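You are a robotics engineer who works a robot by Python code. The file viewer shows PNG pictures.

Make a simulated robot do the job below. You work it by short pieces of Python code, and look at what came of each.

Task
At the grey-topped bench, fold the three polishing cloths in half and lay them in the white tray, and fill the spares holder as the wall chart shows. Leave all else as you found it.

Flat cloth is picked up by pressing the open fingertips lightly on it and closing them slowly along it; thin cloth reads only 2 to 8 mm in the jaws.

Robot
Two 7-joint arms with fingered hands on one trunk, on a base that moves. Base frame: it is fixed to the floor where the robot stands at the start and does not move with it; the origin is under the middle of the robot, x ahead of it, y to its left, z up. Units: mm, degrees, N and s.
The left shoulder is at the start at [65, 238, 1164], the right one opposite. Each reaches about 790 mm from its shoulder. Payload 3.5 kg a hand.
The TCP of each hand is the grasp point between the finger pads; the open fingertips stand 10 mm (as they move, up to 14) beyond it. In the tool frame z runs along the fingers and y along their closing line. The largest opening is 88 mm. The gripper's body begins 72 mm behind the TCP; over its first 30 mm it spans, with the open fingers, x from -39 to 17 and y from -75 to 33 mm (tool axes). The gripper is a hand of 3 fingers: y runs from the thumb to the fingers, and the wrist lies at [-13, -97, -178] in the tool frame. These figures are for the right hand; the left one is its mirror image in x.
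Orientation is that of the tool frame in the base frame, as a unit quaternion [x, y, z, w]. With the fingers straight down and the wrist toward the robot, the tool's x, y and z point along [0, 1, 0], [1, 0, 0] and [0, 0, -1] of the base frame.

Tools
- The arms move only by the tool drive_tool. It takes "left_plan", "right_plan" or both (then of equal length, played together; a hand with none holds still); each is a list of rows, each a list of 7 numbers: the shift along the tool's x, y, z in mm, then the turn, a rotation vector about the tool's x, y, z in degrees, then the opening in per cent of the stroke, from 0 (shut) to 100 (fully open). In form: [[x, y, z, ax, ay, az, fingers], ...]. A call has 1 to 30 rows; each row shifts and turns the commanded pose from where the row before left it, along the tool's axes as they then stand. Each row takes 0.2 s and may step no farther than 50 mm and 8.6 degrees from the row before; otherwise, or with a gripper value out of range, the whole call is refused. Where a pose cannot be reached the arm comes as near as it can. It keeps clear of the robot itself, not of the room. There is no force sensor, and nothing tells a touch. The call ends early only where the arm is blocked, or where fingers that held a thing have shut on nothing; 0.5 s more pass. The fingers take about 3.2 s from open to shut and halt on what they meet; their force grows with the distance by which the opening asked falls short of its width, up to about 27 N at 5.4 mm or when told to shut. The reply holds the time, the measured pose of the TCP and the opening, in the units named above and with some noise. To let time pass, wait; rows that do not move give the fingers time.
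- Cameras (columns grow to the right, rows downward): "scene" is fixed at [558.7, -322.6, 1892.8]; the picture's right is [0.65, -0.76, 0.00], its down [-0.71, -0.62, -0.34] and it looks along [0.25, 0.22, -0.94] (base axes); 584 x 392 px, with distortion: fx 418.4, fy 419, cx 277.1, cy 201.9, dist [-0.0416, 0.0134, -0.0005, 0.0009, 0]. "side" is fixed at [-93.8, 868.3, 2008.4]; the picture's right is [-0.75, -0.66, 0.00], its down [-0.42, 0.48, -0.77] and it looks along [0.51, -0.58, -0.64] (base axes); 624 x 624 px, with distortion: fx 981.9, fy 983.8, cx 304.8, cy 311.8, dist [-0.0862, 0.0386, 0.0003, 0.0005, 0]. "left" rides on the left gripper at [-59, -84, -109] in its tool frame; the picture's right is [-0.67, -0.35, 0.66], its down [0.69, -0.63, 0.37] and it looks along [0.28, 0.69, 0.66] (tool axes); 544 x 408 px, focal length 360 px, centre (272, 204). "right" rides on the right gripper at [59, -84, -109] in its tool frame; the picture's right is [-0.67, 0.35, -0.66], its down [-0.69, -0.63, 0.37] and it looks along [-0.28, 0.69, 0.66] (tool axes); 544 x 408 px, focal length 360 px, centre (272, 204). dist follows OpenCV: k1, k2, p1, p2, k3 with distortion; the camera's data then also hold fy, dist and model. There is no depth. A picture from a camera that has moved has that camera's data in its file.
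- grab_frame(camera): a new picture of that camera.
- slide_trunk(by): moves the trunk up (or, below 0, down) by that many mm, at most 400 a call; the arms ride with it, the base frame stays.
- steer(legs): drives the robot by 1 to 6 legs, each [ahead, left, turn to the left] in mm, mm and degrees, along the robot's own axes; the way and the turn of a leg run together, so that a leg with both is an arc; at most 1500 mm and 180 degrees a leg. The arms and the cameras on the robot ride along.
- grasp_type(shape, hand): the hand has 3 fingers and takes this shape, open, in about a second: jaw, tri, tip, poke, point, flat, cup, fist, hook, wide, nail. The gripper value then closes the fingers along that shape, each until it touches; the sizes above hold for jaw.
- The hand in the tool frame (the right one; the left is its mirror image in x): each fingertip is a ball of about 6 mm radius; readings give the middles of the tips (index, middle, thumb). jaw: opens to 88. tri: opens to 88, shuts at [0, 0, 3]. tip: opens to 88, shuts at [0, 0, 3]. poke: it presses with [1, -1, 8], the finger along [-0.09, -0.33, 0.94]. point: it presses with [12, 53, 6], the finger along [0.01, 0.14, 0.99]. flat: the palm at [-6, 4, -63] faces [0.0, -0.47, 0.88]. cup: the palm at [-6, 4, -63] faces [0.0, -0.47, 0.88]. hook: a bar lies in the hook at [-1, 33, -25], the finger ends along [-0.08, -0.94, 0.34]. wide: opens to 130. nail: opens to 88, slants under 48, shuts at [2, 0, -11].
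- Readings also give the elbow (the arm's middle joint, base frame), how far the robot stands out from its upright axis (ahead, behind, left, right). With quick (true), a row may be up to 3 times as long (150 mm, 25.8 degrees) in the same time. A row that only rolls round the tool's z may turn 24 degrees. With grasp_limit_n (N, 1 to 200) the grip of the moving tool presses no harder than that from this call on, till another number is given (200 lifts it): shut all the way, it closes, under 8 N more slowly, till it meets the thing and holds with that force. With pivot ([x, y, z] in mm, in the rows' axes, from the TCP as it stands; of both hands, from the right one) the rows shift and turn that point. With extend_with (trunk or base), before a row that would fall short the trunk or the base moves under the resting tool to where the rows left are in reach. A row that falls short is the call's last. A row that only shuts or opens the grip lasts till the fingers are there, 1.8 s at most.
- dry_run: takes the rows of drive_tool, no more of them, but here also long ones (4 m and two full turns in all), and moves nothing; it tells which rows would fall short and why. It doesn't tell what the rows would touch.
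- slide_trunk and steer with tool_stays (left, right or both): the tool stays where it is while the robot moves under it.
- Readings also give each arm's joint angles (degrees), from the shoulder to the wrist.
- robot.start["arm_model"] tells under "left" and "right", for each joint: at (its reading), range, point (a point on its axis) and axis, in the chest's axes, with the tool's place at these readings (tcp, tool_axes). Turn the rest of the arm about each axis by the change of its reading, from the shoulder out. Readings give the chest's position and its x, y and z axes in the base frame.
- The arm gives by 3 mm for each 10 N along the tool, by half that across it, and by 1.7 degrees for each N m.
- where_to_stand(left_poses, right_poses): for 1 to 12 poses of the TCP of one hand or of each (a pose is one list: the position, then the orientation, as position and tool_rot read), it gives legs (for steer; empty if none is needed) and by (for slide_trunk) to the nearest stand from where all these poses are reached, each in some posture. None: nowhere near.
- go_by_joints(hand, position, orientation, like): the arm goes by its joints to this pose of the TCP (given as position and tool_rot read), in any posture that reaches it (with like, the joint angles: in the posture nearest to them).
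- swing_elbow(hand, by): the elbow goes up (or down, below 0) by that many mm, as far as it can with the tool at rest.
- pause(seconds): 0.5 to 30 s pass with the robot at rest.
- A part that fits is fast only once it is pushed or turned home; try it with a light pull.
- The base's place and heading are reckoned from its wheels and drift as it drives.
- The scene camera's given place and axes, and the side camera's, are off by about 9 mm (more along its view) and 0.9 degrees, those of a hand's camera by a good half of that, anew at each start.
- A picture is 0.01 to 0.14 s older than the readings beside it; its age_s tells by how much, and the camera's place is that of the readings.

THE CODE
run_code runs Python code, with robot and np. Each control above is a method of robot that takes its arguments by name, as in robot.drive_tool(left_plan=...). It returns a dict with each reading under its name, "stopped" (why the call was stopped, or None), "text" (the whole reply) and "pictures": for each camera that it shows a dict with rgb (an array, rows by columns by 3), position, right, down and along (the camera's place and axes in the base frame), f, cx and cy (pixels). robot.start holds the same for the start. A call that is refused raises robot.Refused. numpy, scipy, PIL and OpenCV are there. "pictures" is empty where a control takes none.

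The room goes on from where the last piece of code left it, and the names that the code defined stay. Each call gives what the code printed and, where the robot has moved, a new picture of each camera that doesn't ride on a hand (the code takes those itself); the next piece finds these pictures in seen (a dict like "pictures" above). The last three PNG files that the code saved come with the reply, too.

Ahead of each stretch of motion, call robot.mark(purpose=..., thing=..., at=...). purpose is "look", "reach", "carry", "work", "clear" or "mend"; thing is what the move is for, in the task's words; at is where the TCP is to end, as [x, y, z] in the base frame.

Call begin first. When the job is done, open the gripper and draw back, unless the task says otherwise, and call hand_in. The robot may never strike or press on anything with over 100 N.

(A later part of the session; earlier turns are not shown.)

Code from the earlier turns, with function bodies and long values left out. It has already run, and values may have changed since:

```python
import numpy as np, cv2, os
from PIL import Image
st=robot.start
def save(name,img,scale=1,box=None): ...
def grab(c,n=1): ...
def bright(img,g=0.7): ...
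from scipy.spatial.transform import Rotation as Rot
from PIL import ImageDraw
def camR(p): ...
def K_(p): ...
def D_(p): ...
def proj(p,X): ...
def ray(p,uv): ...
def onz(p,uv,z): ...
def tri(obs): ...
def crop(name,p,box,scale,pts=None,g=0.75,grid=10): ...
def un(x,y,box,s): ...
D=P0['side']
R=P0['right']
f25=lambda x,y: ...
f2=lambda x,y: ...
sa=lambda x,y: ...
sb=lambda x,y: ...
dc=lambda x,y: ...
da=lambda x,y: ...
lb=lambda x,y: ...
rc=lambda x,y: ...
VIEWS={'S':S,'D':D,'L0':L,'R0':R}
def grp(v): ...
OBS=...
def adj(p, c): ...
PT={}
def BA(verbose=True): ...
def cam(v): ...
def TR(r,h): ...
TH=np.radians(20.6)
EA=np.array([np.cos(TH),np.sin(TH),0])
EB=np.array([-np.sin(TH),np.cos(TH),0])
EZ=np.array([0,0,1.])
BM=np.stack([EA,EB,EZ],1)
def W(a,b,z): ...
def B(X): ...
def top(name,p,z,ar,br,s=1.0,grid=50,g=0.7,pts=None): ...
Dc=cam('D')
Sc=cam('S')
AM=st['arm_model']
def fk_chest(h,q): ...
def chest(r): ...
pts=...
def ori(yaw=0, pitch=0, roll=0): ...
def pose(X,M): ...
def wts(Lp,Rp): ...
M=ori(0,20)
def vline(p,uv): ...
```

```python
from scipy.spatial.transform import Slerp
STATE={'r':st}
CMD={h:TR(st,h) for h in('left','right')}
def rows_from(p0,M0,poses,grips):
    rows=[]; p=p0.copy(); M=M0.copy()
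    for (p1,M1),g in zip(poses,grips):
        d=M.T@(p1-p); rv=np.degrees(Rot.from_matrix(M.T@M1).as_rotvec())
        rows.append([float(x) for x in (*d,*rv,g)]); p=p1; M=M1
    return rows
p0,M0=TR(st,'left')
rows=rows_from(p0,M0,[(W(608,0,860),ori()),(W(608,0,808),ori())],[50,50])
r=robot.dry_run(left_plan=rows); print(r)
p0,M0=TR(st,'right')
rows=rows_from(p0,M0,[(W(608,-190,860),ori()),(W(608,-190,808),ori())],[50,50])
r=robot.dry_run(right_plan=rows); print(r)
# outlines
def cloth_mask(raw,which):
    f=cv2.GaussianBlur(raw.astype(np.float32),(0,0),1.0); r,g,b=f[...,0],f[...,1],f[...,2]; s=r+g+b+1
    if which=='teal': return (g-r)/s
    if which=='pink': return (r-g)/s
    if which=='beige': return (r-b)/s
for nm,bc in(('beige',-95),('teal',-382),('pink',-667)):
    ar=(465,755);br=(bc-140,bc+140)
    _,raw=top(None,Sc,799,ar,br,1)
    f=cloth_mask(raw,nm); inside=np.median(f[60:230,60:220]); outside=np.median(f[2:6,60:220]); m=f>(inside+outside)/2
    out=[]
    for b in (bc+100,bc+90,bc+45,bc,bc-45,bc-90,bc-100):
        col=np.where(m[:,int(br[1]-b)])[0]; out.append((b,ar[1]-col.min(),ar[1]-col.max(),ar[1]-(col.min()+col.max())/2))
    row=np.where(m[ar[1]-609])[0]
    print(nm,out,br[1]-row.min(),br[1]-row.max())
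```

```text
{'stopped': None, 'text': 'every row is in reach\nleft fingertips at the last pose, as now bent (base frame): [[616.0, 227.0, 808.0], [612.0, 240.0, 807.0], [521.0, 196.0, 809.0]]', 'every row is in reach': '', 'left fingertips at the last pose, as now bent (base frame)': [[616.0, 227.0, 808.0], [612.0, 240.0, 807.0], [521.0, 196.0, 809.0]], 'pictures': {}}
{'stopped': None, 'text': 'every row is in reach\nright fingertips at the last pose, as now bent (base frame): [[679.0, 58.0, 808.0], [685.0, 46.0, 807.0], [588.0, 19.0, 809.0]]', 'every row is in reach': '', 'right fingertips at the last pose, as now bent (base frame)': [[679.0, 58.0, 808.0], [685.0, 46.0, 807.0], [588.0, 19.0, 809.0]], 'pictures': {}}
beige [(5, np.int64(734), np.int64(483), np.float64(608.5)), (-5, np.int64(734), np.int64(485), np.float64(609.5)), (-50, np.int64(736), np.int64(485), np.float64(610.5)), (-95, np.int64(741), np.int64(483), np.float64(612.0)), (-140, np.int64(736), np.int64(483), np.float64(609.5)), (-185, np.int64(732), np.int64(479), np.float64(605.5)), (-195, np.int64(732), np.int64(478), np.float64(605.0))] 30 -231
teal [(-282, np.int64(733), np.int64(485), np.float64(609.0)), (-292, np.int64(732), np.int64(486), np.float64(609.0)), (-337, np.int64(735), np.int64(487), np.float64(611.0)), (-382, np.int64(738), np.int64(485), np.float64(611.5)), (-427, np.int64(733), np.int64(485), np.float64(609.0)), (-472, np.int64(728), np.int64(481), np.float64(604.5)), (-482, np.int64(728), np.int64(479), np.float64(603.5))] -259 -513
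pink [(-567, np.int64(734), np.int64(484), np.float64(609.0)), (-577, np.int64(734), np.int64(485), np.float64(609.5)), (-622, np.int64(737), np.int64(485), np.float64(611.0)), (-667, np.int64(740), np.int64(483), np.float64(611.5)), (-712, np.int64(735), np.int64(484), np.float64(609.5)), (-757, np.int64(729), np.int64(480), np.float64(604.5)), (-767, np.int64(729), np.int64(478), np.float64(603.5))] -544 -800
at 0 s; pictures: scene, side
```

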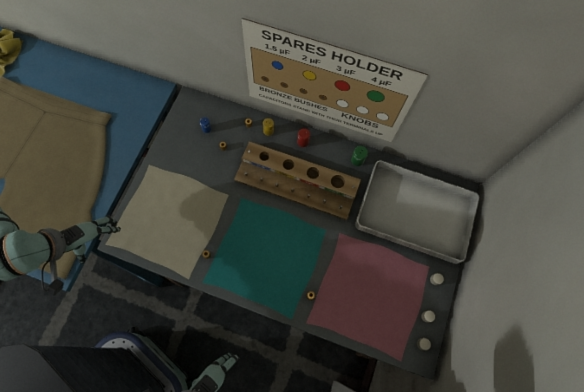

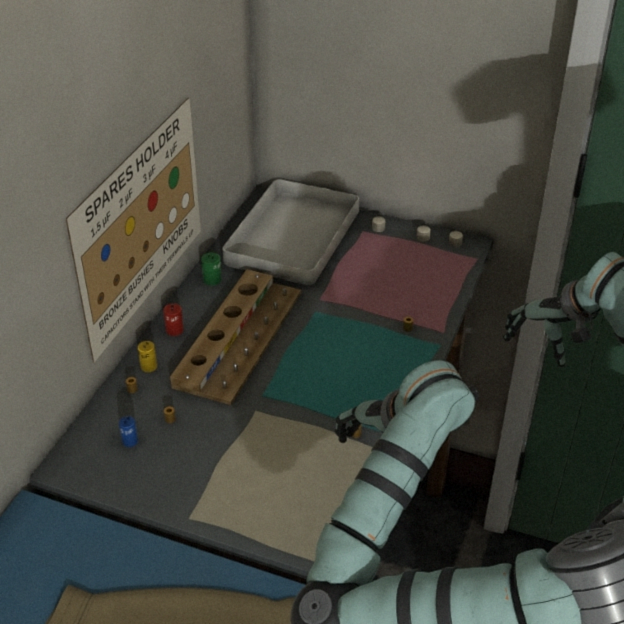

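```python
RNG={h:np.array(AM[h]['range']) for h in AM}
def ik(h,pc,Mc,q0,iters=60,qpref=None,kn=0.0):
    q=np.array(q0,float)
    for it in range(iters):
        p,M,pts,axs=fk_chest(h,q)
        e=np.r_[pc-p,200*Rot.from_matrix(Mc@M.T).as_rotvec()]
        J=np.vstack([np.cross(axs,p-pts).T,200*axs.T])
        Ji=J.T@np.linalg.inv(J@J.T+25*np.eye(6))
        dq=Ji@e
        if qpref is not None: dq+=kn*(np.eye(7)-Ji@J)@np.radians(qpref-q)
        n=np.abs(dq).max()
        if n>0.3: dq*=0.3/n
        q=np.clip(q+np.degrees(dq),RNG[h][:,0]+2,RNG[h][:,1]-2)
        if np.linalg.norm(e)<0.3 and qpref is None: break
    p,M,pts,axs=fk_chest(h,q)
    return q,np.linalg.norm(np.r_[pc-p,200*Rot.from_matrix(Mc@M.T).as_rotvec()]),pts
def chest_at(a0,b0,psi,dx=10.9,z=1161,pitch=7.35):
    Rz=Rot.from_euler('z',np.degrees(TH)+psi,degrees=True).as_matrix()
    return W(a0,b0,0)+Rz@np.array([dx,0,z]), Rz@Rot.from_euler('y',pitch,degrees=True).as_matrix()
def family(h,ch,X,M,q0):
    c,Cm=ch; pc=Cm.T@(X-c); Mc=Cm.T@M
    q,e,pts=ik(h,pc,Mc,q0)
    if e>2: return e,[]
    out=[(q,pts)]
    for sgn in(1,-1):
        qq=q.copy(); prev=None
        for k in range(14):
            p,M_,pts,axs=fk_chest(h,qq); J=np.vstack([np.cross(axs,p-pts).T,200*axs.T])
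            n=np.linalg.svd(J)[2][-1]
            if prev is None: n*=sgn*np.sign(n[2])
            elif n@prev<0: n=-n
            prev=n
            qq,e2,pts=ik(h,pc,Mc,qq+12*n,15)
            if e2>1 or ((qq<RNG[h][:,0]+3)|(qq>RNG[h][:,1]-3)).any(): break
            out.append((qq,pts)) if sgn==1 else out.insert(0,(qq,pts))
    return e,[(q,B(pts@Cm.T+c)) for q,pts in out]
def show(h,ch,x,M,step=4):
    e,f=family(h,ch,W(*x),M,AM[h]['at'])
    print(h,x,'err',round(e,1))
    for q,pts in f[::step]+f[-1:]: print('   q',q.round(0),'sh',pts[1].round(0),'el',pts[3].round(0),'wr',pts[5].round(0))
for stand,Mx in [((300,-380,-20),ori(-20,0)),((300,-380,-20),ori(-15,20))]:
    ch=chest_at(*stand); print(stand)
    for h,b in(('left',-628),('right',-814)):
        show(h,ch,(915,b,945),Mx); show(h,ch,(810,b,815),Mx)
```

```text
(300, -380, -20)
left (915, -628, 945) err 0.0
   q [ 119.    8. -140.   50.  131.  -39.   72.] sh [ 444. -185. 1183.] el [ 670. -376. 1245.] wr [ 828. -583. 1123.]
   q [ 108.   16. -111.   51.  102.  -56.   83.] sh [ 445. -185. 1180.] el [ 702. -341. 1212.] wr [ 828. -583. 1123.]
   q [ 93.  17. -77.  51.  78. -75.  83.] sh [ 446. -184. 1175.] el [ 714. -321. 1151.] wr [ 828. -583. 1123.]
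   q [ 80.   9. -43.  50.  54. -89.  75.] sh [ 445. -182. 1170.] el [ 696. -330. 1088.] wr [ 828. -583. 1123.]
   q [ 74.  -5. -10.  50.  26. -94.  60.] sh [ 445. -181. 1168.] el [ 657. -363. 1052.] wr [ 828. -583. 1123.]
   q [ 75. -18.  21.  50.  -3. -89.  44.] sh [ 445. -181. 1169.] el [ 617. -402. 1053.] wr [ 828. -583. 1123.]
   q [ 75. -18.  21.  50.  -3. -89.  44.] sh [ 445. -181. 1169.] el [ 617. -402. 1053.] wr [ 828. -583. 1123.]
left (810, -628, 815) err 0.0
   q [ 115.   -2. -142.   67.   92.  -34.  121.] sh [ 444. -185. 1182.] el [ 648. -408. 1208.] wr [ 723. -583.  993.]
   q [  99.   11. -112.   68.   75.  -59.  117.] sh [ 446. -184. 1176.] el [ 700. -347. 1155.] wr [ 723. -583.  993.]
   q [ 78.  13. -80.  68.  59. -81. 106.] sh [ 445. -182. 1170.] el [ 701. -306. 1067.] wr [ 723. -583.  993.]
   q [ 60.   4. -49.  67.  38. -92.  89.] sh [ 443. -179. 1164.] el [ 651. -305.  984.] wr [ 723. -583.  993.]
   q [ 48. -12. -22.  67.  12. -91.  67.] sh [ 441. -177. 1162.] el [ 579. -339.  946.] wr [ 723. -583.  993.]
   q [ 47. -16. -16.  67.   5. -89.  62.] sh [ 441. -177. 1161.] el [ 562. -350.  945.] wr [ 723. -583.  993.]
right (915, -814, 945) err 0.0
   q [ 107.   32. -132.   46.  134.  -35.   39.] sh [ 286. -622. 1179.] el [ 553. -757. 1223.] wr [ 820. -793. 1123.]
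   q [  97.   38. -101.   46.  104.  -49.   49.] sh [ 286. -623. 1176.] el [ 540. -786. 1189.] wr [ 820. -793. 1123.]
   q [ 84.  36. -65.  46.  81. -65.  50.] sh [ 285. -625. 1171.] el [ 533. -794. 1136.] wr [ 820. -793. 1123.]
   q [ 74.  26. -29.  45.  57. -79.  43.] sh [ 283. -625. 1168.] el [ 536. -770. 1086.] wr [ 820. -793. 1123.]
   q [ 71.  13.   6.  45.  31. -85.  31.] sh [ 283. -625. 1168.] el [ 548. -723. 1060.] wr [ 820. -793. 1123.]
   q [ 76.   1.  39.  46.   3. -83.  16.] sh [ 284. -625. 1169.] el [ 564. -674. 1067.] wr [ 820. -793. 1123.]
   q [ 86.  -6.  72.  46. -25. -74.   1.] sh [ 285. -624. 1172.] el [ 578. -640. 1099.] wr [ 820. -793. 1123.]
   q [ 98.  -6. 105.  46. -53. -61. -11.] sh [ 286. -623. 1176.] el [ 586. -626. 1144.] wr [ 820. -793. 1123.]
   q [ 98.  -6. 105.  46. -53. -61. -11.] sh [ 286. -623. 1176.] el [ 586. -626. 1144.] wr [ 820. -793. 1123.]
right (810, -814, 815) err 0.0
   q [  98.   45. -129.   77.   61.  -26.   99.] sh [ 286. -623. 1176.] el [ 514. -820. 1197.] wr [ 715. -793.  993.]
   q [ 79.  52. -95.  77.  64. -45.  81.] sh [ 284. -625. 1170.] el [ 472. -859. 1133.] wr [ 715. -793.  993.]
   q [ 59.  47. -59.  77.  59. -62.  67.] sh [ 280. -626. 1164.] el [ 440. -856. 1051.] wr [ 715. -793.  993.]
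   q [ 45.  31. -25.  76.  48. -78.  50.] sh [ 277. -625. 1161.] el [ 429. -803.  969.] wr [ 715. -793.  993.]
   q [ 41.   9.   6.  76.  30. -86.  29.] sh [ 276. -625. 1160.] el [ 447. -713.  927.] wr [ 715. -793.  993.]
   q [ 48. -10.  36.  76.   9. -83.   5.] sh [ 278. -625. 1162.] el [ 485. -629.  941.] wr [ 715. -793.  993.]
   q [ 59. -19.  60.  77.  -4. -77. -11.] sh [ 281. -626. 1164.] el [ 515. -587.  977.] wr [ 715. -793.  993.]
(300, -380, -20)
left (915, -628, 945) err 0.0
   q [ 123.    5. -143.   67.   80.  -42.  134.] sh [ 443. -186. 1184.] el [ 653. -389. 1262.] wr [ 772. -576. 1079.]
   q [ 107.   18. -111.   68.   66.  -65.  124.] sh [ 445. -185. 1179.] el [ 709. -330. 1212.] wr [ 772. -576. 1079.]
   q [ 88.  20. -78.  68.  49. -82. 110.] sh [ 446. -183. 1173.] el [ 722. -297. 1124.] wr [ 772. -577. 1079.]
   q [ 70.  10. -46.  67.  28. -89.  91.] sh [ 445. -181. 1167.] el [ 688. -305. 1038.] wr [ 772. -577. 1079.]
   q [ 61.  -6. -19.  67.   3. -84.  68.] sh [ 443. -179. 1165.] el [ 629. -343.  991.] wr [ 772. -577. 1079.]
   q [ 58. -20.   2.  66. -16. -76.  52.] sh [ 443. -179. 1164.] el [ 583. -380.  987.] wr [ 772. -577. 1079.]
left (810, -628, 815) err 0.0
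   q [ 112.   -6. -140.   73.   70.  -61.  161.] sh [ 444. -185. 1181.] el [ 637. -418. 1187.] wr [ 667. -576.  949.]
   q [  93.    8. -111.   74.   55.  -83.  147.] sh [ 446. -184. 1175.] el [ 693. -350. 1123.] wr [ 667. -576.  949.]
   q [ 72.  11. -82.  74.  35. -93. 127.] sh [ 445. -181. 1168.] el [ 685. -301. 1029.] wr [ 667. -576.  949.]
   q [ 53.   3. -55.  74.  11. -91. 103.] sh [ 442. -178. 1163.] el [ 627. -292.  952.] wr [ 667. -577.  949.]
   q [ 39. -11. -32.  73. -14. -79.  79.] sh [ 439. -176. 1160.] el [ 548. -317.  916.] wr [ 667. -577.  949.]
   q [ 34. -20. -21.  72. -26. -71.  67.] sh [ 437. -175. 1159.] el [ 510. -338.  915.] wr [ 667. -577.  949.]
right (915, -814, 945) err 0.0
   q [ 107.   42. -128.   69.   40.  -22.  114.] sh [ 286. -622. 1179.] el [ 525. -798. 1236.] wr [ 765. -787. 1079.]
   q [ 91.  49. -98.  69.  50. -34.  86.] sh [ 285. -624. 1174.] el [ 501. -836. 1181.] wr [ 765. -787. 1079.]
   q [ 73.  45. -62.  69.  49. -48.  65.] sh [ 283. -625. 1168.] el [ 484. -842. 1104.] wr [ 765. -787. 1079.]
   q [ 59.  31. -27.  68.  41. -61.  44.] sh [ 280. -626. 1164.] el [ 483. -802. 1026.] wr [ 765. -787. 1079.]
   q [ 55.  11.   5.  68.  26. -68.  21.] sh [ 280. -626. 1163.] el [ 502. -723.  983.] wr [ 765. -787. 1079.]
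   q [ 62.  -7.  38.  69.  10. -68.  -3.] sh [ 281. -625. 1165.] el [ 531. -642.  996.] wr [ 765. -787. 1079.]
   q [ 77. -17.  71.  69.  -5. -62. -26.] sh [ 284. -625. 1170.] el [ 559. -590. 1048.] wr [ 765. -787. 1079.]
   q [ 96. -18. 106.  69. -18. -53. -49.] sh [ 286. -624. 1175.] el [ 578. -572. 1116.] wr [ 765. -787. 1079.]
   q [ 96. -18. 106.  69. -18. -53. -49.] sh [ 286. -624. 1175.] el [ 578. -572. 1116.] wr [ 765. -787. 1079.]
right (810, -814, 815) err 0.0
   q [  85.   53. -115.   87.   10.  -42.  135.] sh [ 285. -624. 1172.] el [ 472. -861. 1154.] wr [ 660. -787.  949.]
   q [ 66.  56. -84.  87.  17. -43. 106.] sh [ 282. -625. 1166.] el [ 427. -879. 1090.] wr [ 660. -787.  949.]
   q [ 47.  49. -53.  87.  24. -47.  77.] sh [ 277. -625. 1161.] el [ 391. -864. 1015.] wr [ 660. -787.  949.]
   q [ 33.  33. -24.  86.  27. -52.  46.] sh [ 273. -625. 1159.] el [ 374. -805.  938.] wr [ 660. -787.  949.]
   q [ 29.  10.   3.  86.  25. -58.  15.] sh [ 272. -625. 1158.] el [ 390. -708.  892.] wr [ 660. -787.  949.]
   q [ 36. -12.  32.  86.  21. -62. -15.] sh [ 274. -625. 1159.] el [ 437. -612.  905.] wr [ 660. -787.  949.]
   q [ 40. -17.  40.  86.  19. -63. -22.] sh [ 275. -625. 1160.] el [ 451. -593.  916.] wr [ 660. -787.  949.]
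at 0 s; pictures: none, as the robot has not moved
```

```python
GRIP={'left':100.,'right':100.}
DRIFT=np.zeros(3)  # true = Rz(dpsi)*(odo-PIV)+PIV+(dx,dy)
PIV=W(600,-400,0)
def Rd(d=None):
    d=DRIFT if d is None else d
    return Rot.from_euler('z',d[2],degrees=True).as_matrix()
def o2t(X,d=None):
    d=DRIFT if d is None else d
    return (np.array(X,float)-PIV)@Rd(d).T+PIV+np.array([d[0],d[1],0])
def t2o(X): return (np.array(X,float)-PIV-np.array([DRIFT[0],DRIFT[1],0]))@Rd()+PIV
def cur(h):
    p,M=CMD[h]; return B(o2t(p)),Rd()@M
LOG=[]
def report(r,tips=True):
    STATE['r']=r; LOG.append({k:v for k,v in r.items() if k!='pictures'})
    print('t',r['clock'],'stopped',r['stopped'],'base',B(o2t([*r['robot x, y, heading'][:2],0]))[:2].round(1),round(r['robot x, y, heading'][2]+DRIFT[2]-20.6,1),'chest',B(o2t(r['chest position'])).round(0),'out',r['stands out'])
    for h in('left','right'):
        p,M=TR(r,h)
        print(' ',h,B(o2t(p)).round(1),'err',B(p-CMD[h][0]).round(1),np.degrees(Rot.from_matrix(M@CMD[h][1].T).as_rotvec()@BM).round(1),'w',r[h+'_grip_width'],'el',B(o2t(r[h+'_elbow'])).round(0),'q',np.round(r[h+'_joint angles']).astype(int))
        if tips: print('      tips',r[h+'_fingertips'])
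    if r['stopped'] or 'short' in r['text']: print(r['text'])
def resync(r=None,hands=('left','right')):
    r=r or STATE['r']
    for h in hands: CMD[h]=TR(r,h)
from scipy.interpolate import PchipInterpolator
def sample(h,wps,ease=True):
    # wps: list of (row index, (a,b,z) or None, M or None, grip or None); smooth through the waypoints
    p,M=cur(h); g=GRIP[h]; T=[0];P=[p];Ms=[M];G=[g]
    for t,x,Mx,gx in wps:
        T.append(t);P.append(P[-1] if x is None else np.array(x,float));Ms.append(Ms[-1] if Mx is None else Mx);G.append(G[-1] if gx is None else gx)
    RV=[Rot.from_matrix(m@M.T).as_rotvec() for m in Ms]
    Y=np.c_[P,RV]; tt=np.arange(1,T[-1]+1)
    if ease:
        f=PchipInterpolator([-1]+T+[T[-1]+1],np.vstack([Y[0],Y,Y[-1]])); Yi=f(tt)
    else: Yi=np.stack([np.interp(tt,T,Y[:,i]) for i in range(6)],1)
    return [(t2o(W(*y[:3])),Rd().T@Rot.from_rotvec(y[3:]).as_matrix()@M) for y in Yi],np.interp(tt,T,G)
def go(left=None,right=None,dry=False,ease=True,tips=True,**kw):
    plans={};ends={}
    for h,w in(('left',left),('right',right)):
        if w is None: continue
        ps,gs=sample(h,w,ease); rows=rows_from(*CMD[h],ps,gs); A=np.array(rows)
        ms,mr=np.linalg.norm(A[:,:3],axis=1).max(),np.linalg.norm(A[:,3:6],axis=1).max()
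        if dry: print(h,'max step',round(ms,1),round(mr,1))
        plans[h+'_plan']=rows; ends[h]=(ps[-1],gs[-1])
    if dry:
        r=robot.dry_run(**plans); print(r['text'].split('\n')[0] if r['text'].startswith('every') else r['text']); return r
    r=robot.drive_tool(**plans,**kw)
    for h in ends: CMD[h]=ends[h][0]; GRIP[h]=float(ends[h][1])
    report(r,tips); return r
def mark(purpose,thing,x): robot.mark(purpose=purpose,thing=thing,at=[float(v) for v in t2o(W(*x))])
print(cur('left')[0],cur('right')[0])
Mp=ori(-1.4)
lw=[(12,(606,-2,900),Mp,55)]
rw=[(6,(480,-285,940),ori(-10),78),(12,(602,-192,900),Mp,55)]
go(lw,rw,dry=True)
mark('reach','beige polishing cloth',(609,-97,812))
r=go(lw,rw)
VIEWS['L1']=grab('left',4);VIEWS['R1']=grab('right',4)
save('a.png',bright(VIEWS['L1']['rgb']),2);save('b.png',bright(VIEWS['R1']['rgb']),2)
```

```text
[465.32 -45.   989.2 ] [ 303.87 -388.13  945.1 ]
left max step 21.3 2.4
right max step 45.1 2.3
every row is in reach
t 3.5 stopped None base [-0.3 -1.7] -20.6 chest [  12.   -3. 1161.] out [690.0, 230.0, 470.0, 300.0]
  left [605.2  -2.1 901.5] err [-0.8 -0.1  1.5] [ 0.1 -0.2 -0.1] w 49.0 el [ 394.  267. 1006.] q [  49   41  -34  102   62 -114  101]
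      tips [[-4.8, 30.1, 3.7], [9.0, 29.9, 3.0], [0.2, -29.8, 3.4]]
  right [ 601.2 -190.5  902.4] err [-0.8  1.5  2.4] [-0.  -0.2  0.1] w 49.4 el [ 240. -313. 1029.] q [ 68   9 -36  64  51 -86  54]
      tips [[5.0, 31.8, 3.7], [-9.2, 29.8, 2.8], [-0.5, -31.4, 2.9]]
at 4 s; pictures: scene, side, a.png, b.png
```

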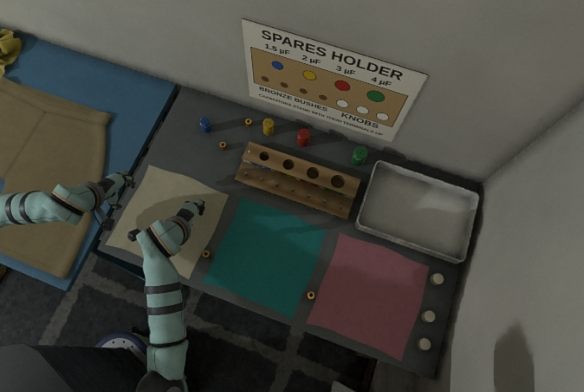

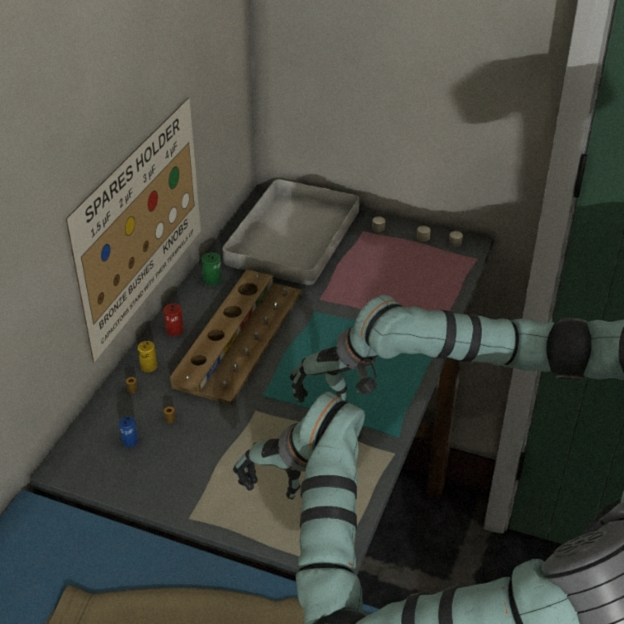

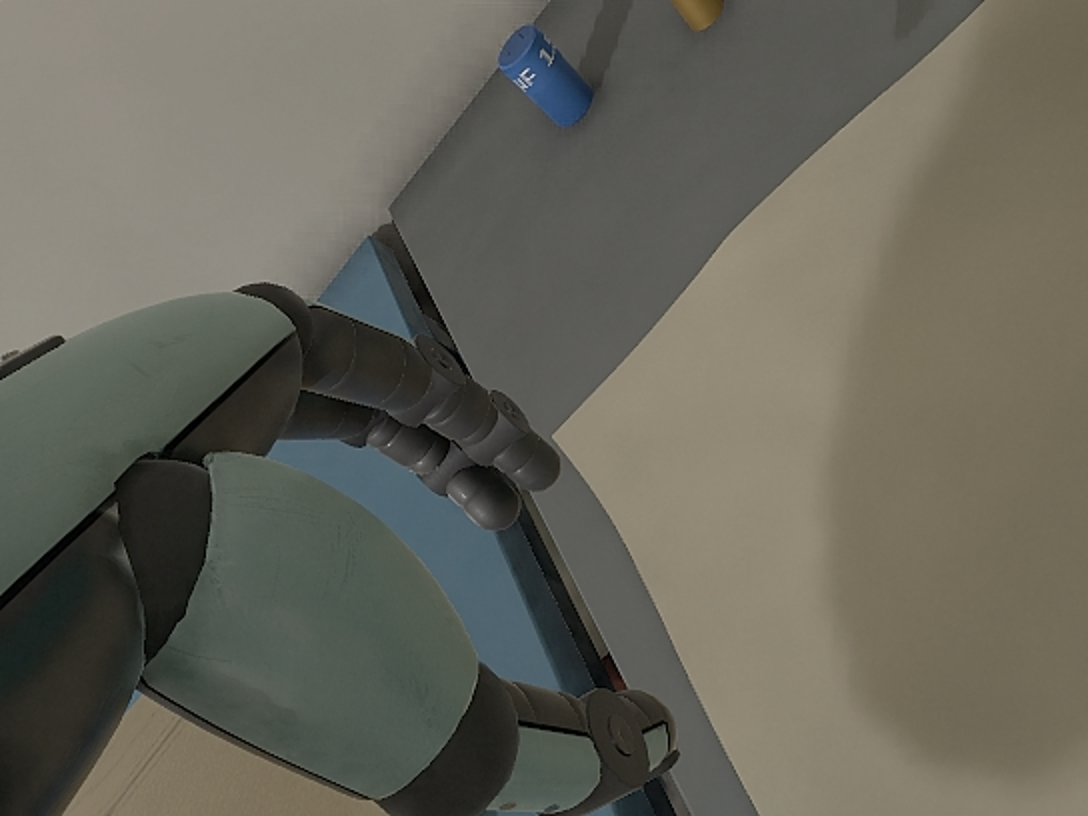

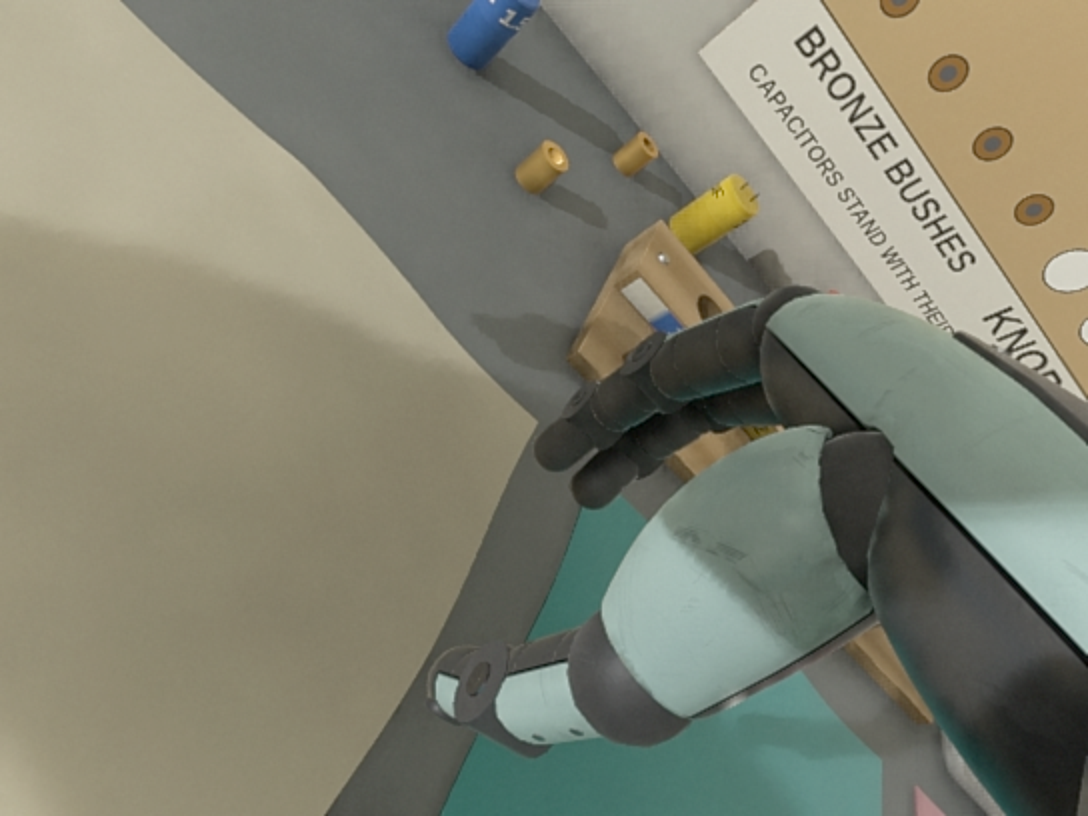

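```python
def sheet(name,items,half=14,s=8,cols=6,g=0.75):
    # items: (view,label,uv). Tiles centred on round(uv); returns centres
    w=2*half*s; rowsn=-(-len(items)//cols); im=Image.new('RGB',(w*min(cols,len(items)),w*rowsn)); cs=[]
    for i,(v,lab,uv) in enumerate(items):
        p=VIEWS[v] if isinstance(v,str) else v
        u0,v0=int(round(uv[0]))-half,int(round(uv[1]))-half
        t=crop(None,p,(u0,v0,u0+2*half,v0+2*half),s,pts=[uv],g=g,grid=0)
        ImageDraw.Draw(t).text((2,2),f'{v if isinstance(v,str) else ""} {lab}',fill=(255,255,0))
        ox,oy=(i%cols)*w,(i//cols)*w; im.paste(t,(ox,oy)); cs.append((v,lab,u0,v0,ox,oy,s))
    im.save(name); return cs
def pick(cs,xy):
    for (v,lab,u0,v0,ox,oy,s),q in zip(cs,xy):
        if q is None: continue
        OBS.setdefault(lab,{})[v]=((q[0]-ox)/s-.5+u0,(q[1]-oy)/s-.5+v0)
def pred(v,ns): return [(v,n,proj(cam(v),PT[n])[0]) for n in ns]
cs=sheet('a.png',pred('L1',['bFL','cB'])+pred('R1',['bFR','bush1','bush2','scrL','chBL','cY','tFR','pFL'])+pred('L0',['bFL','bFR']))
for h,v in(('left','L1'),('right','R1')):
    p,M=TR(r,h); tips=p+np.array(r[h+'_fingertips'])@M.T
    print(h,proj(cam(v),tips))
S1=grab('scene',4);D1=grab('side',4)
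tl=[TR(r,h)[0]+np.array(r[h+'_fingertips'])@TR(r,h)[1].T for h in('left','right')]; tl=np.vstack(tl)
crop('b.png',D1,(220,340,400,520),7,pts=proj(cam('D'),tl),g=0.6)
crop('c.png',S1,(70,150,230,270),8,pts=proj(cam('S'),tl),g=0.6)
```

```text
left [[265.36 224.41]
 [244.77 243.9 ]
 [313.39 349.49]]
right [[279.36 214.06]
 [298.34 235.65]
 [232.26 334.74]]
at 4 s; pictures: a.png, b.png, c.png
```

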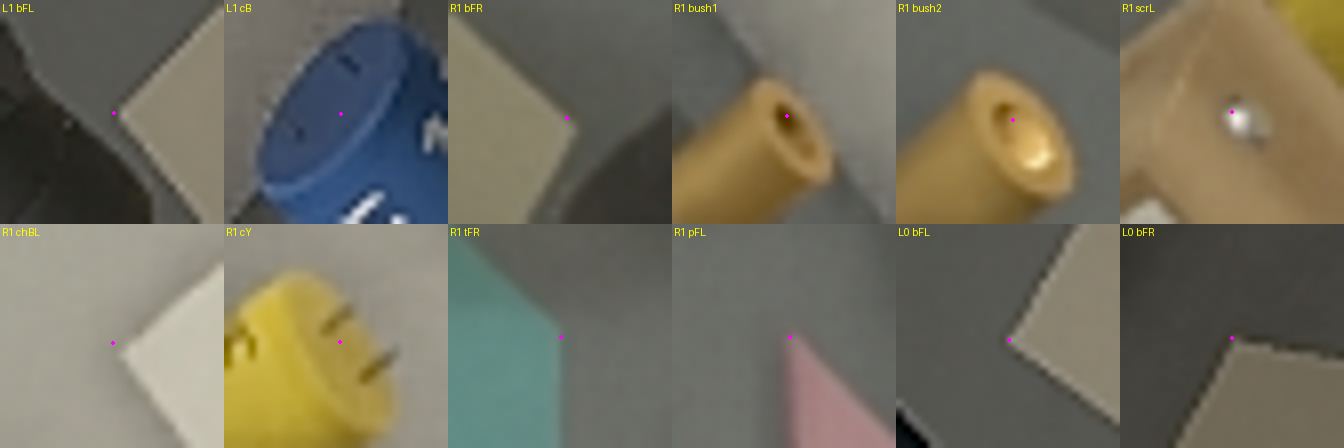

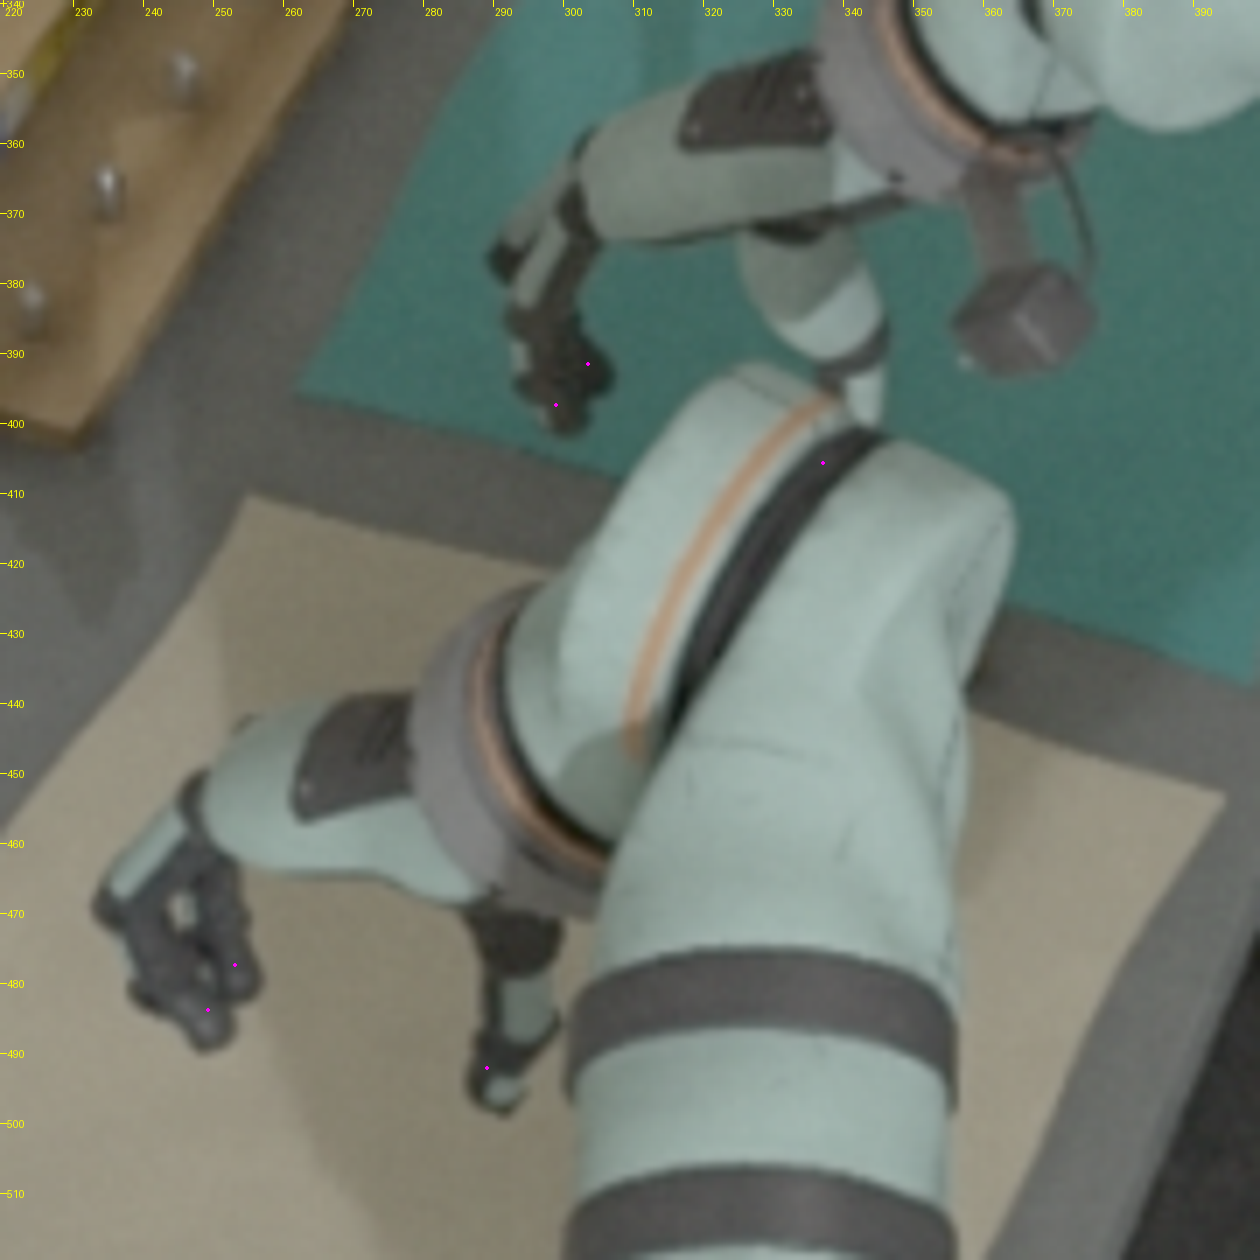

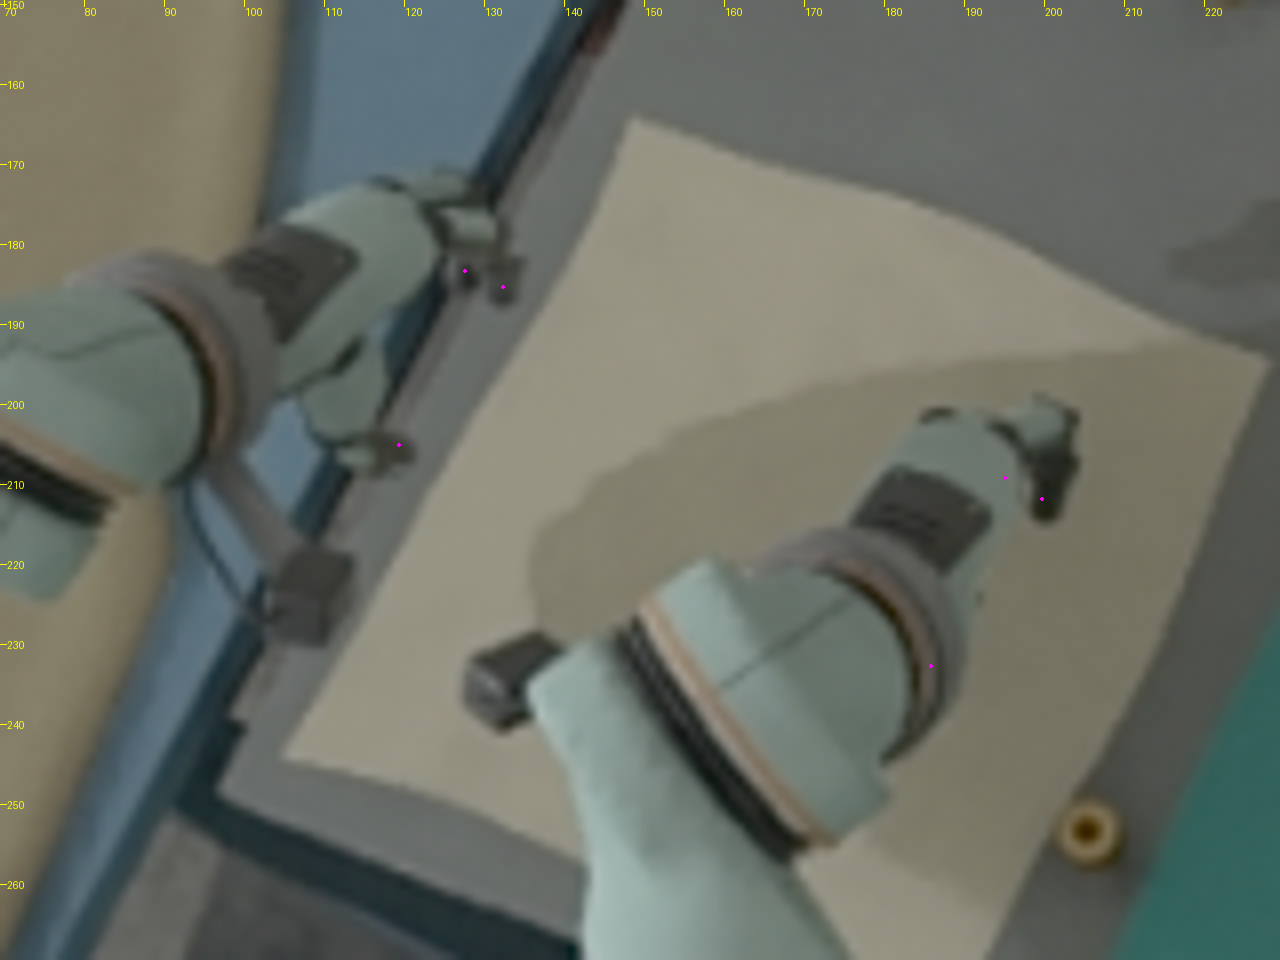

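```python
pick(cs,[(118,116),(331,105),(577,126),(793,130),(1023,133),(1242,120),(120,352),(342,351),(560,331),(788,333),(1008,340),(1235,340)])
OBS['bNR']['D']=un(1227,795,(220,340),7)
BA()
```

```text
cost 19.219255810952617
scene [-1.49  6.15  2.4   0.5   0.52  0.18] [3.64 3.76 3.42 0.17 0.18 0.15]
side [-2.4   1.1  -0.14  0.24  0.37  0.22] [3.59 3.23 3.55 0.1  0.15 0.11]
left [ 0.35 -4.4   5.1  -0.16 -0.19  0.09] [2.2  2.23 2.64 0.18 0.16 0.17]
right [-1.28 -1.66 -6.99  0.16  0.18  0.05] [2.15 1.97 2.92 0.15 0.18 0.11]
bFR [760.79  46.84 800.08] [2.92 2.26 2.96]
bFL [676.17 282.84 800.05] [2.48 2.13 2.93]
bNL [437.98 201.3  800.08] [2.29 2.16 2.97]
bNR [521.83 -35.23 800.03] [2.46 2.05 2.96]
tFL [777.63  13.88 800.24] [3.01 2.37 2.97]
tFR [ 859.29 -219.95  800.11] [3.48 2.76 2.96]
tNL [539.16 -67.67 800.03] [2.55 2.15 2.95]
tNR [ 623.21 -302.77  799.95] [3.03 2.47 2.95]
pFL [ 876.26 -251.58  800.11] [3.58 2.85 2.96]
pFR [ 960.39 -486.86  800.08] [4.19 3.46 2.97]
pNL [ 638.36 -334.84  800.13] [3.14 2.65 2.96]
pNR [ 721.56 -569.35  800.01] [3.72 3.29 2.97]
bush1 [959.25 153.65 820.24] [3.39 2.62 2.97]
bush2 [855.96 157.77 820.29] [3.07 2.4  2.96]
bush3 [598.29 -27.68 820.3 ] [2.58 2.14 2.95]
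bush4 [ 697.71 -299.94  820.32] [3.16 2.59 2.95]
h1 [904.44  42.44 826.43] [3.29 2.56 3.02]
h2 [929.94 -24.91 826.49] [3.43 2.68 3.03]
h3 [954.47 -92.33 826.44] [3.57 2.79 3.03]
h4 [ 979.86 -159.49  826.51] [3.73 2.92 3.03]
scrL [887.64  84.88 825.96] [3.25 2.49 3.02]
scrR [ 995.53 -202.04  825.21] [3.84 2.99 3.14]
knob1 [ 942.14 -518.73  820.71] [4.19 3.51 3.21]
knob2 [ 850.86 -555.09  820.76] [4.   3.46 3.21]
knob3 [ 789.58 -584.65  820.77] [3.9  3.44 3.21]
cB [867.57 236.64 845.87] [3.01 2.41 2.91]
cY [981.95  95.34 848.66] [3.49 2.67 3.02]
cR [1020.37   -3.62  852.  ] [3.68 2.86 3.17]
cG [1077.96 -158.11  855.09] [4.03 3.11 3.24]
chBL [1008.31  189.59  857.93] [3.5  2.71 3.  ]
chTL [1011.44  188.77 1156.64] [3.27 2.76 2.85]
chTR [1158.19 -203.94 1155.43] [4.06 3.25 3.08]
chBR [1154.65 -203.99  857.32] [4.35 3.32 3.34]
{}
at 4 s; pictures: none, as the robot has not moved
```

```python
mark('reach','beige polishing cloth',(607,-97,808))
r=go([(6,(609,-2,816),Mp,55),(9,(609,-2,808),Mp,55)],[(6,(605,-193,816),Mp,55),(9,(605,-193,807.5),Mp,55)])
def hands(n=2,s=2):
    a=grab('left',n);b=grab('right',n)
    save('a.png',bright(a['rgb']),s);save('b.png',bright(b['rgb']),s); return a,b
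_=hands()
```

```text
t 5.7 stopped None base [-0.3 -1.7] -20.6 chest [  11.   -3. 1161.] out [690.0, 230.0, 460.0, 300.0]
  left [608.1  -1.8 810.9] err [-0.9  0.2  2.9] [ 0.1 -0.2 -0.1] w 49.0 el [374. 267. 977.] q [ 44  38 -40  93  47 -97  95]
      tips [[-4.8, 30.1, 3.7], [9.0, 29.9, 3.0], [0.2, -29.8, 3.4]]
  right [ 604.3 -192.1  810.7] err [-0.7  0.9  3.2] [-0.  -0.2  0.1] w 49.8 el [ 232. -295. 1007.] q [ 64   6 -41  51  43 -68  47]
      tips [[5.0, 31.8, 3.7], [-9.0, 30.5, 3.6], [-0.5, -31.4, 2.9]]
at 6 s; pictures: scene, side, a.png, b.png
```

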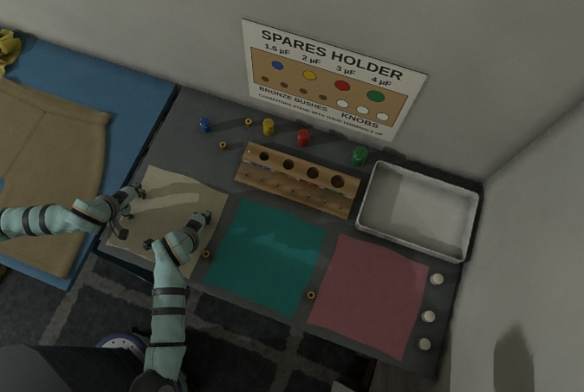

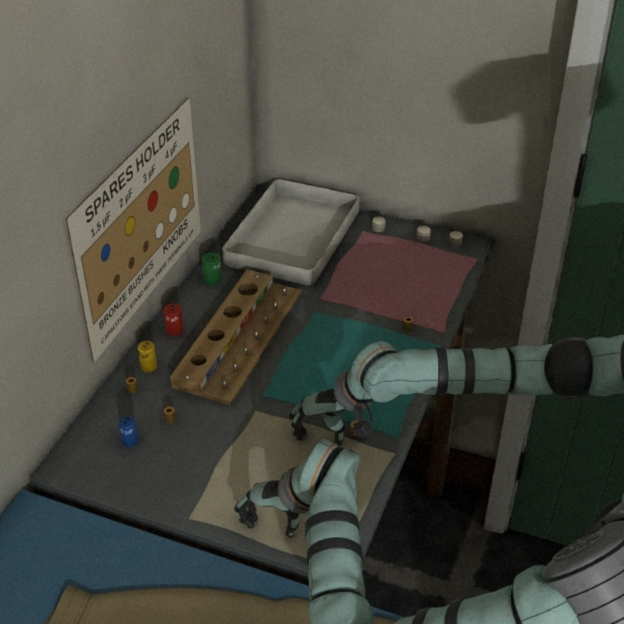

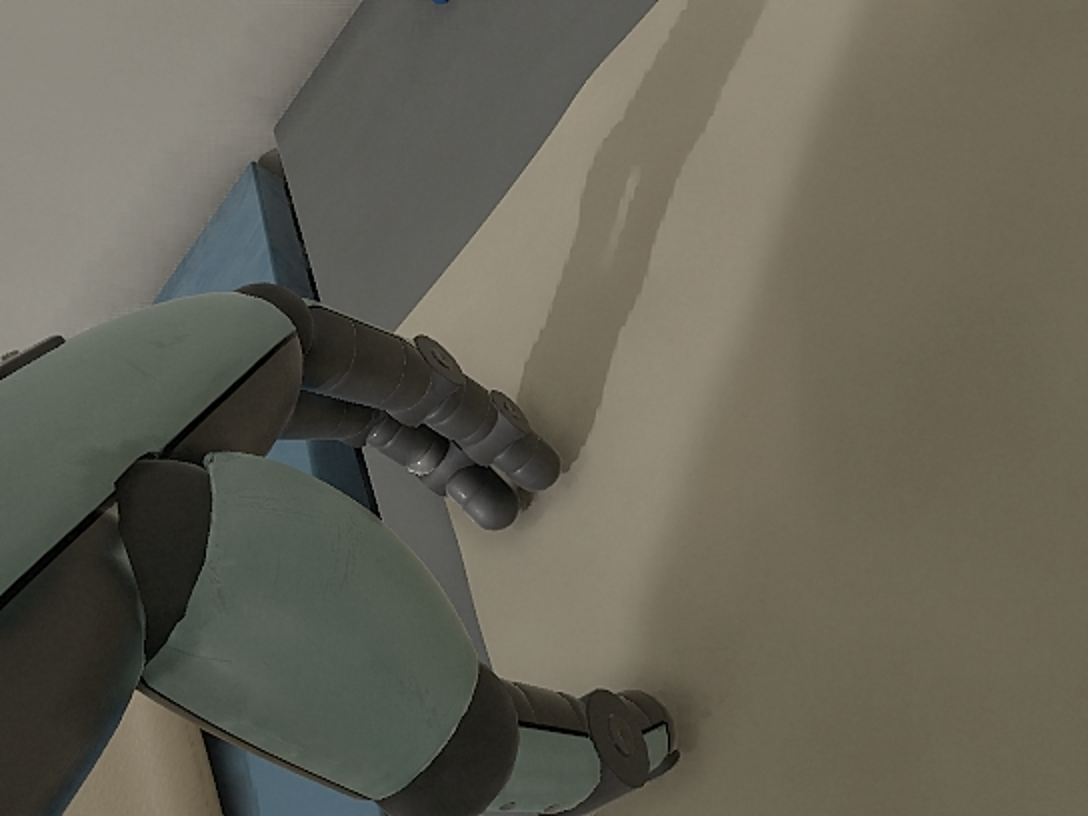

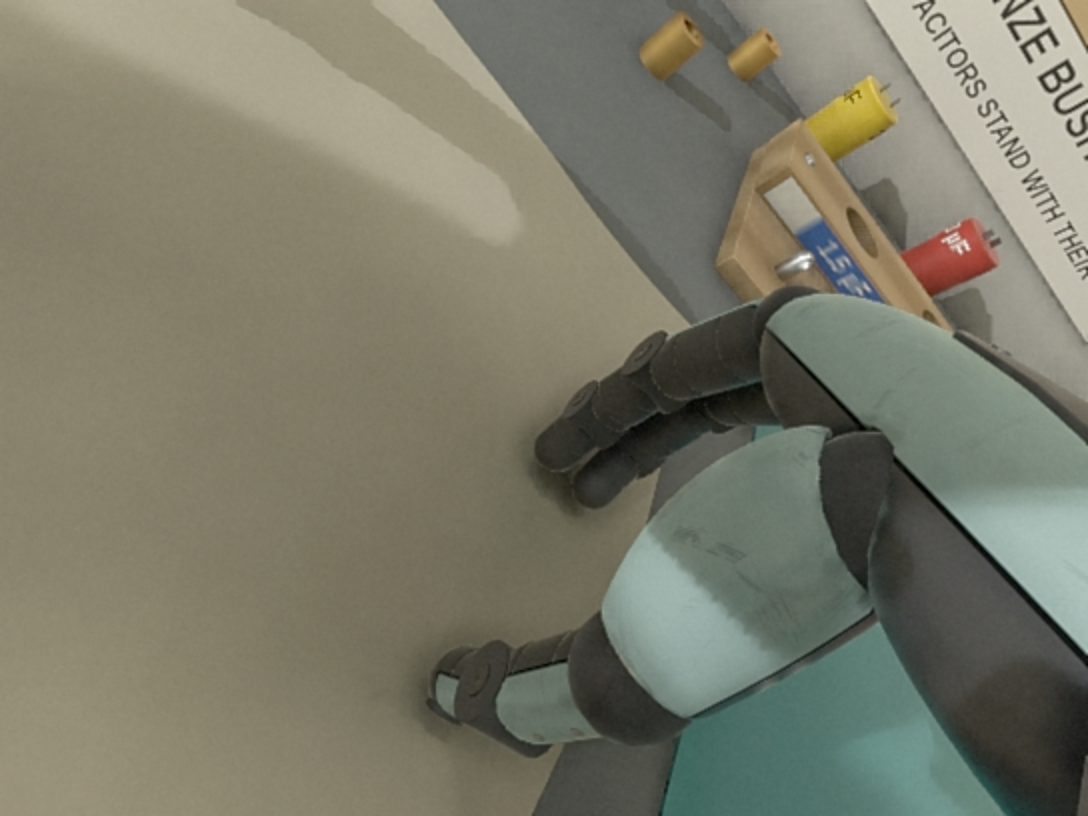

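```python
r=go([(2,(609.5,-2,805.5),Mp,55)],[(2,(605.5,-193,805),Mp,55)])
```

```text
t 6.6 stopped None base [-0.3 -1.7] -20.6 chest [  10.   -3. 1161.] out [690.0, 230.0, 460.0, 300.0]
  left [608.2  -1.8 810.6] err [-1.3  0.2  5.1] [ 0.1 -0.2 -0.1] w 49.0 el [373. 266. 977.] q [ 44  38 -40  93  47 -96  95]
      tips [[-4.8, 30.1, 3.7], [9.0, 29.9, 3.0], [-0.5, -30.8, 3.2]]
  right [ 605.2 -192.2  810.6] err [-0.3  0.8  5.6] [-0.1 -0.2  0.1] w 47.7 el [ 234. -293. 1009.] q [ 65   6 -41  50  43 -67  47]
      tips [[6.0, 28.5, 2.1], [-9.2, 30.0, 2.5], [-0.5, -31.4, 2.9]]
at 7 s; pictures: scene, side
```

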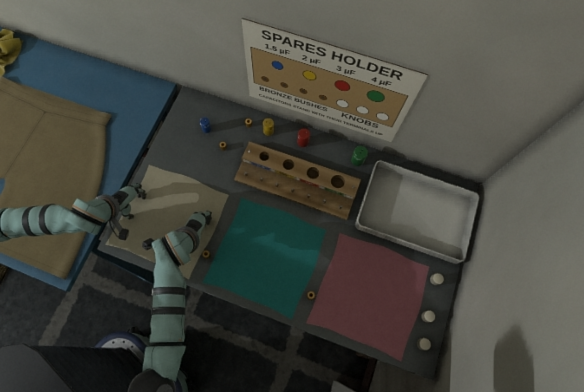

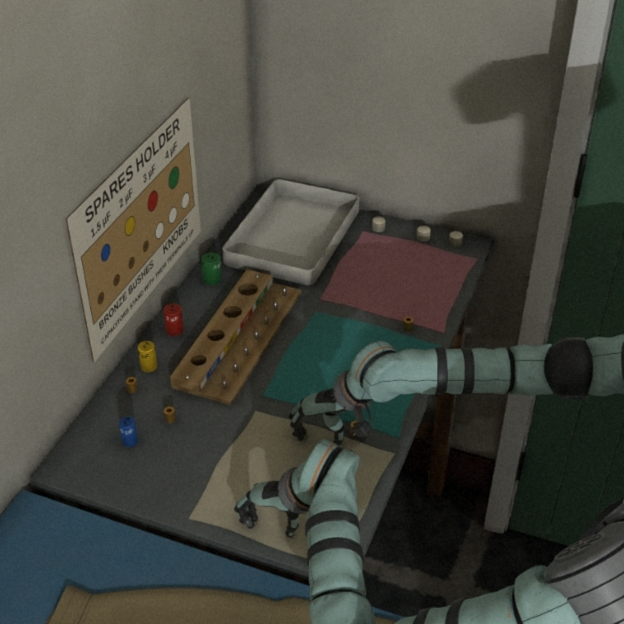

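```python
mark('work','beige polishing cloth',(607,-97,810))
r=go([(2,(609.5,-2,806.5),Mp,47),(14,None,None,0),(16,None,None,0)],[(2,(605.5,-193,806),Mp,47),(14,None,None,0),(16,None,None,0)])
_=hands()
```

```text
t 16.2 stopped None base [-0.3 -1.7] -20.6 chest [  11.   -3. 1161.] out [680.0, 230.0, 460.0, 300.0]
  left [608.4  -2.2 809.8] err [-1.1 -0.2  3.3] [ 0.1 -0.2 -0.1] w 0.0 el [373. 266. 976.] q [ 44  38 -40  93  47 -96  95]
      tips [[-5.0, -0.5, 2.8], [9.6, -1.6, 1.7], [0.9, 5.2, 1.4]]
  right [ 604.8 -191.5  809.9] err [-0.7  1.5  3.9] [-0.  -0.2  0.2] w 6.2 el [ 233. -294. 1008.] q [ 64   6 -41  51  43 -67  47]
      tips [[5.5, 6.5, 2.6], [-10.7, 9.2, 1.1], [1.5, -3.0, 0.0]]
at 16 s; pictures: scene, side, a.png, b.png
```

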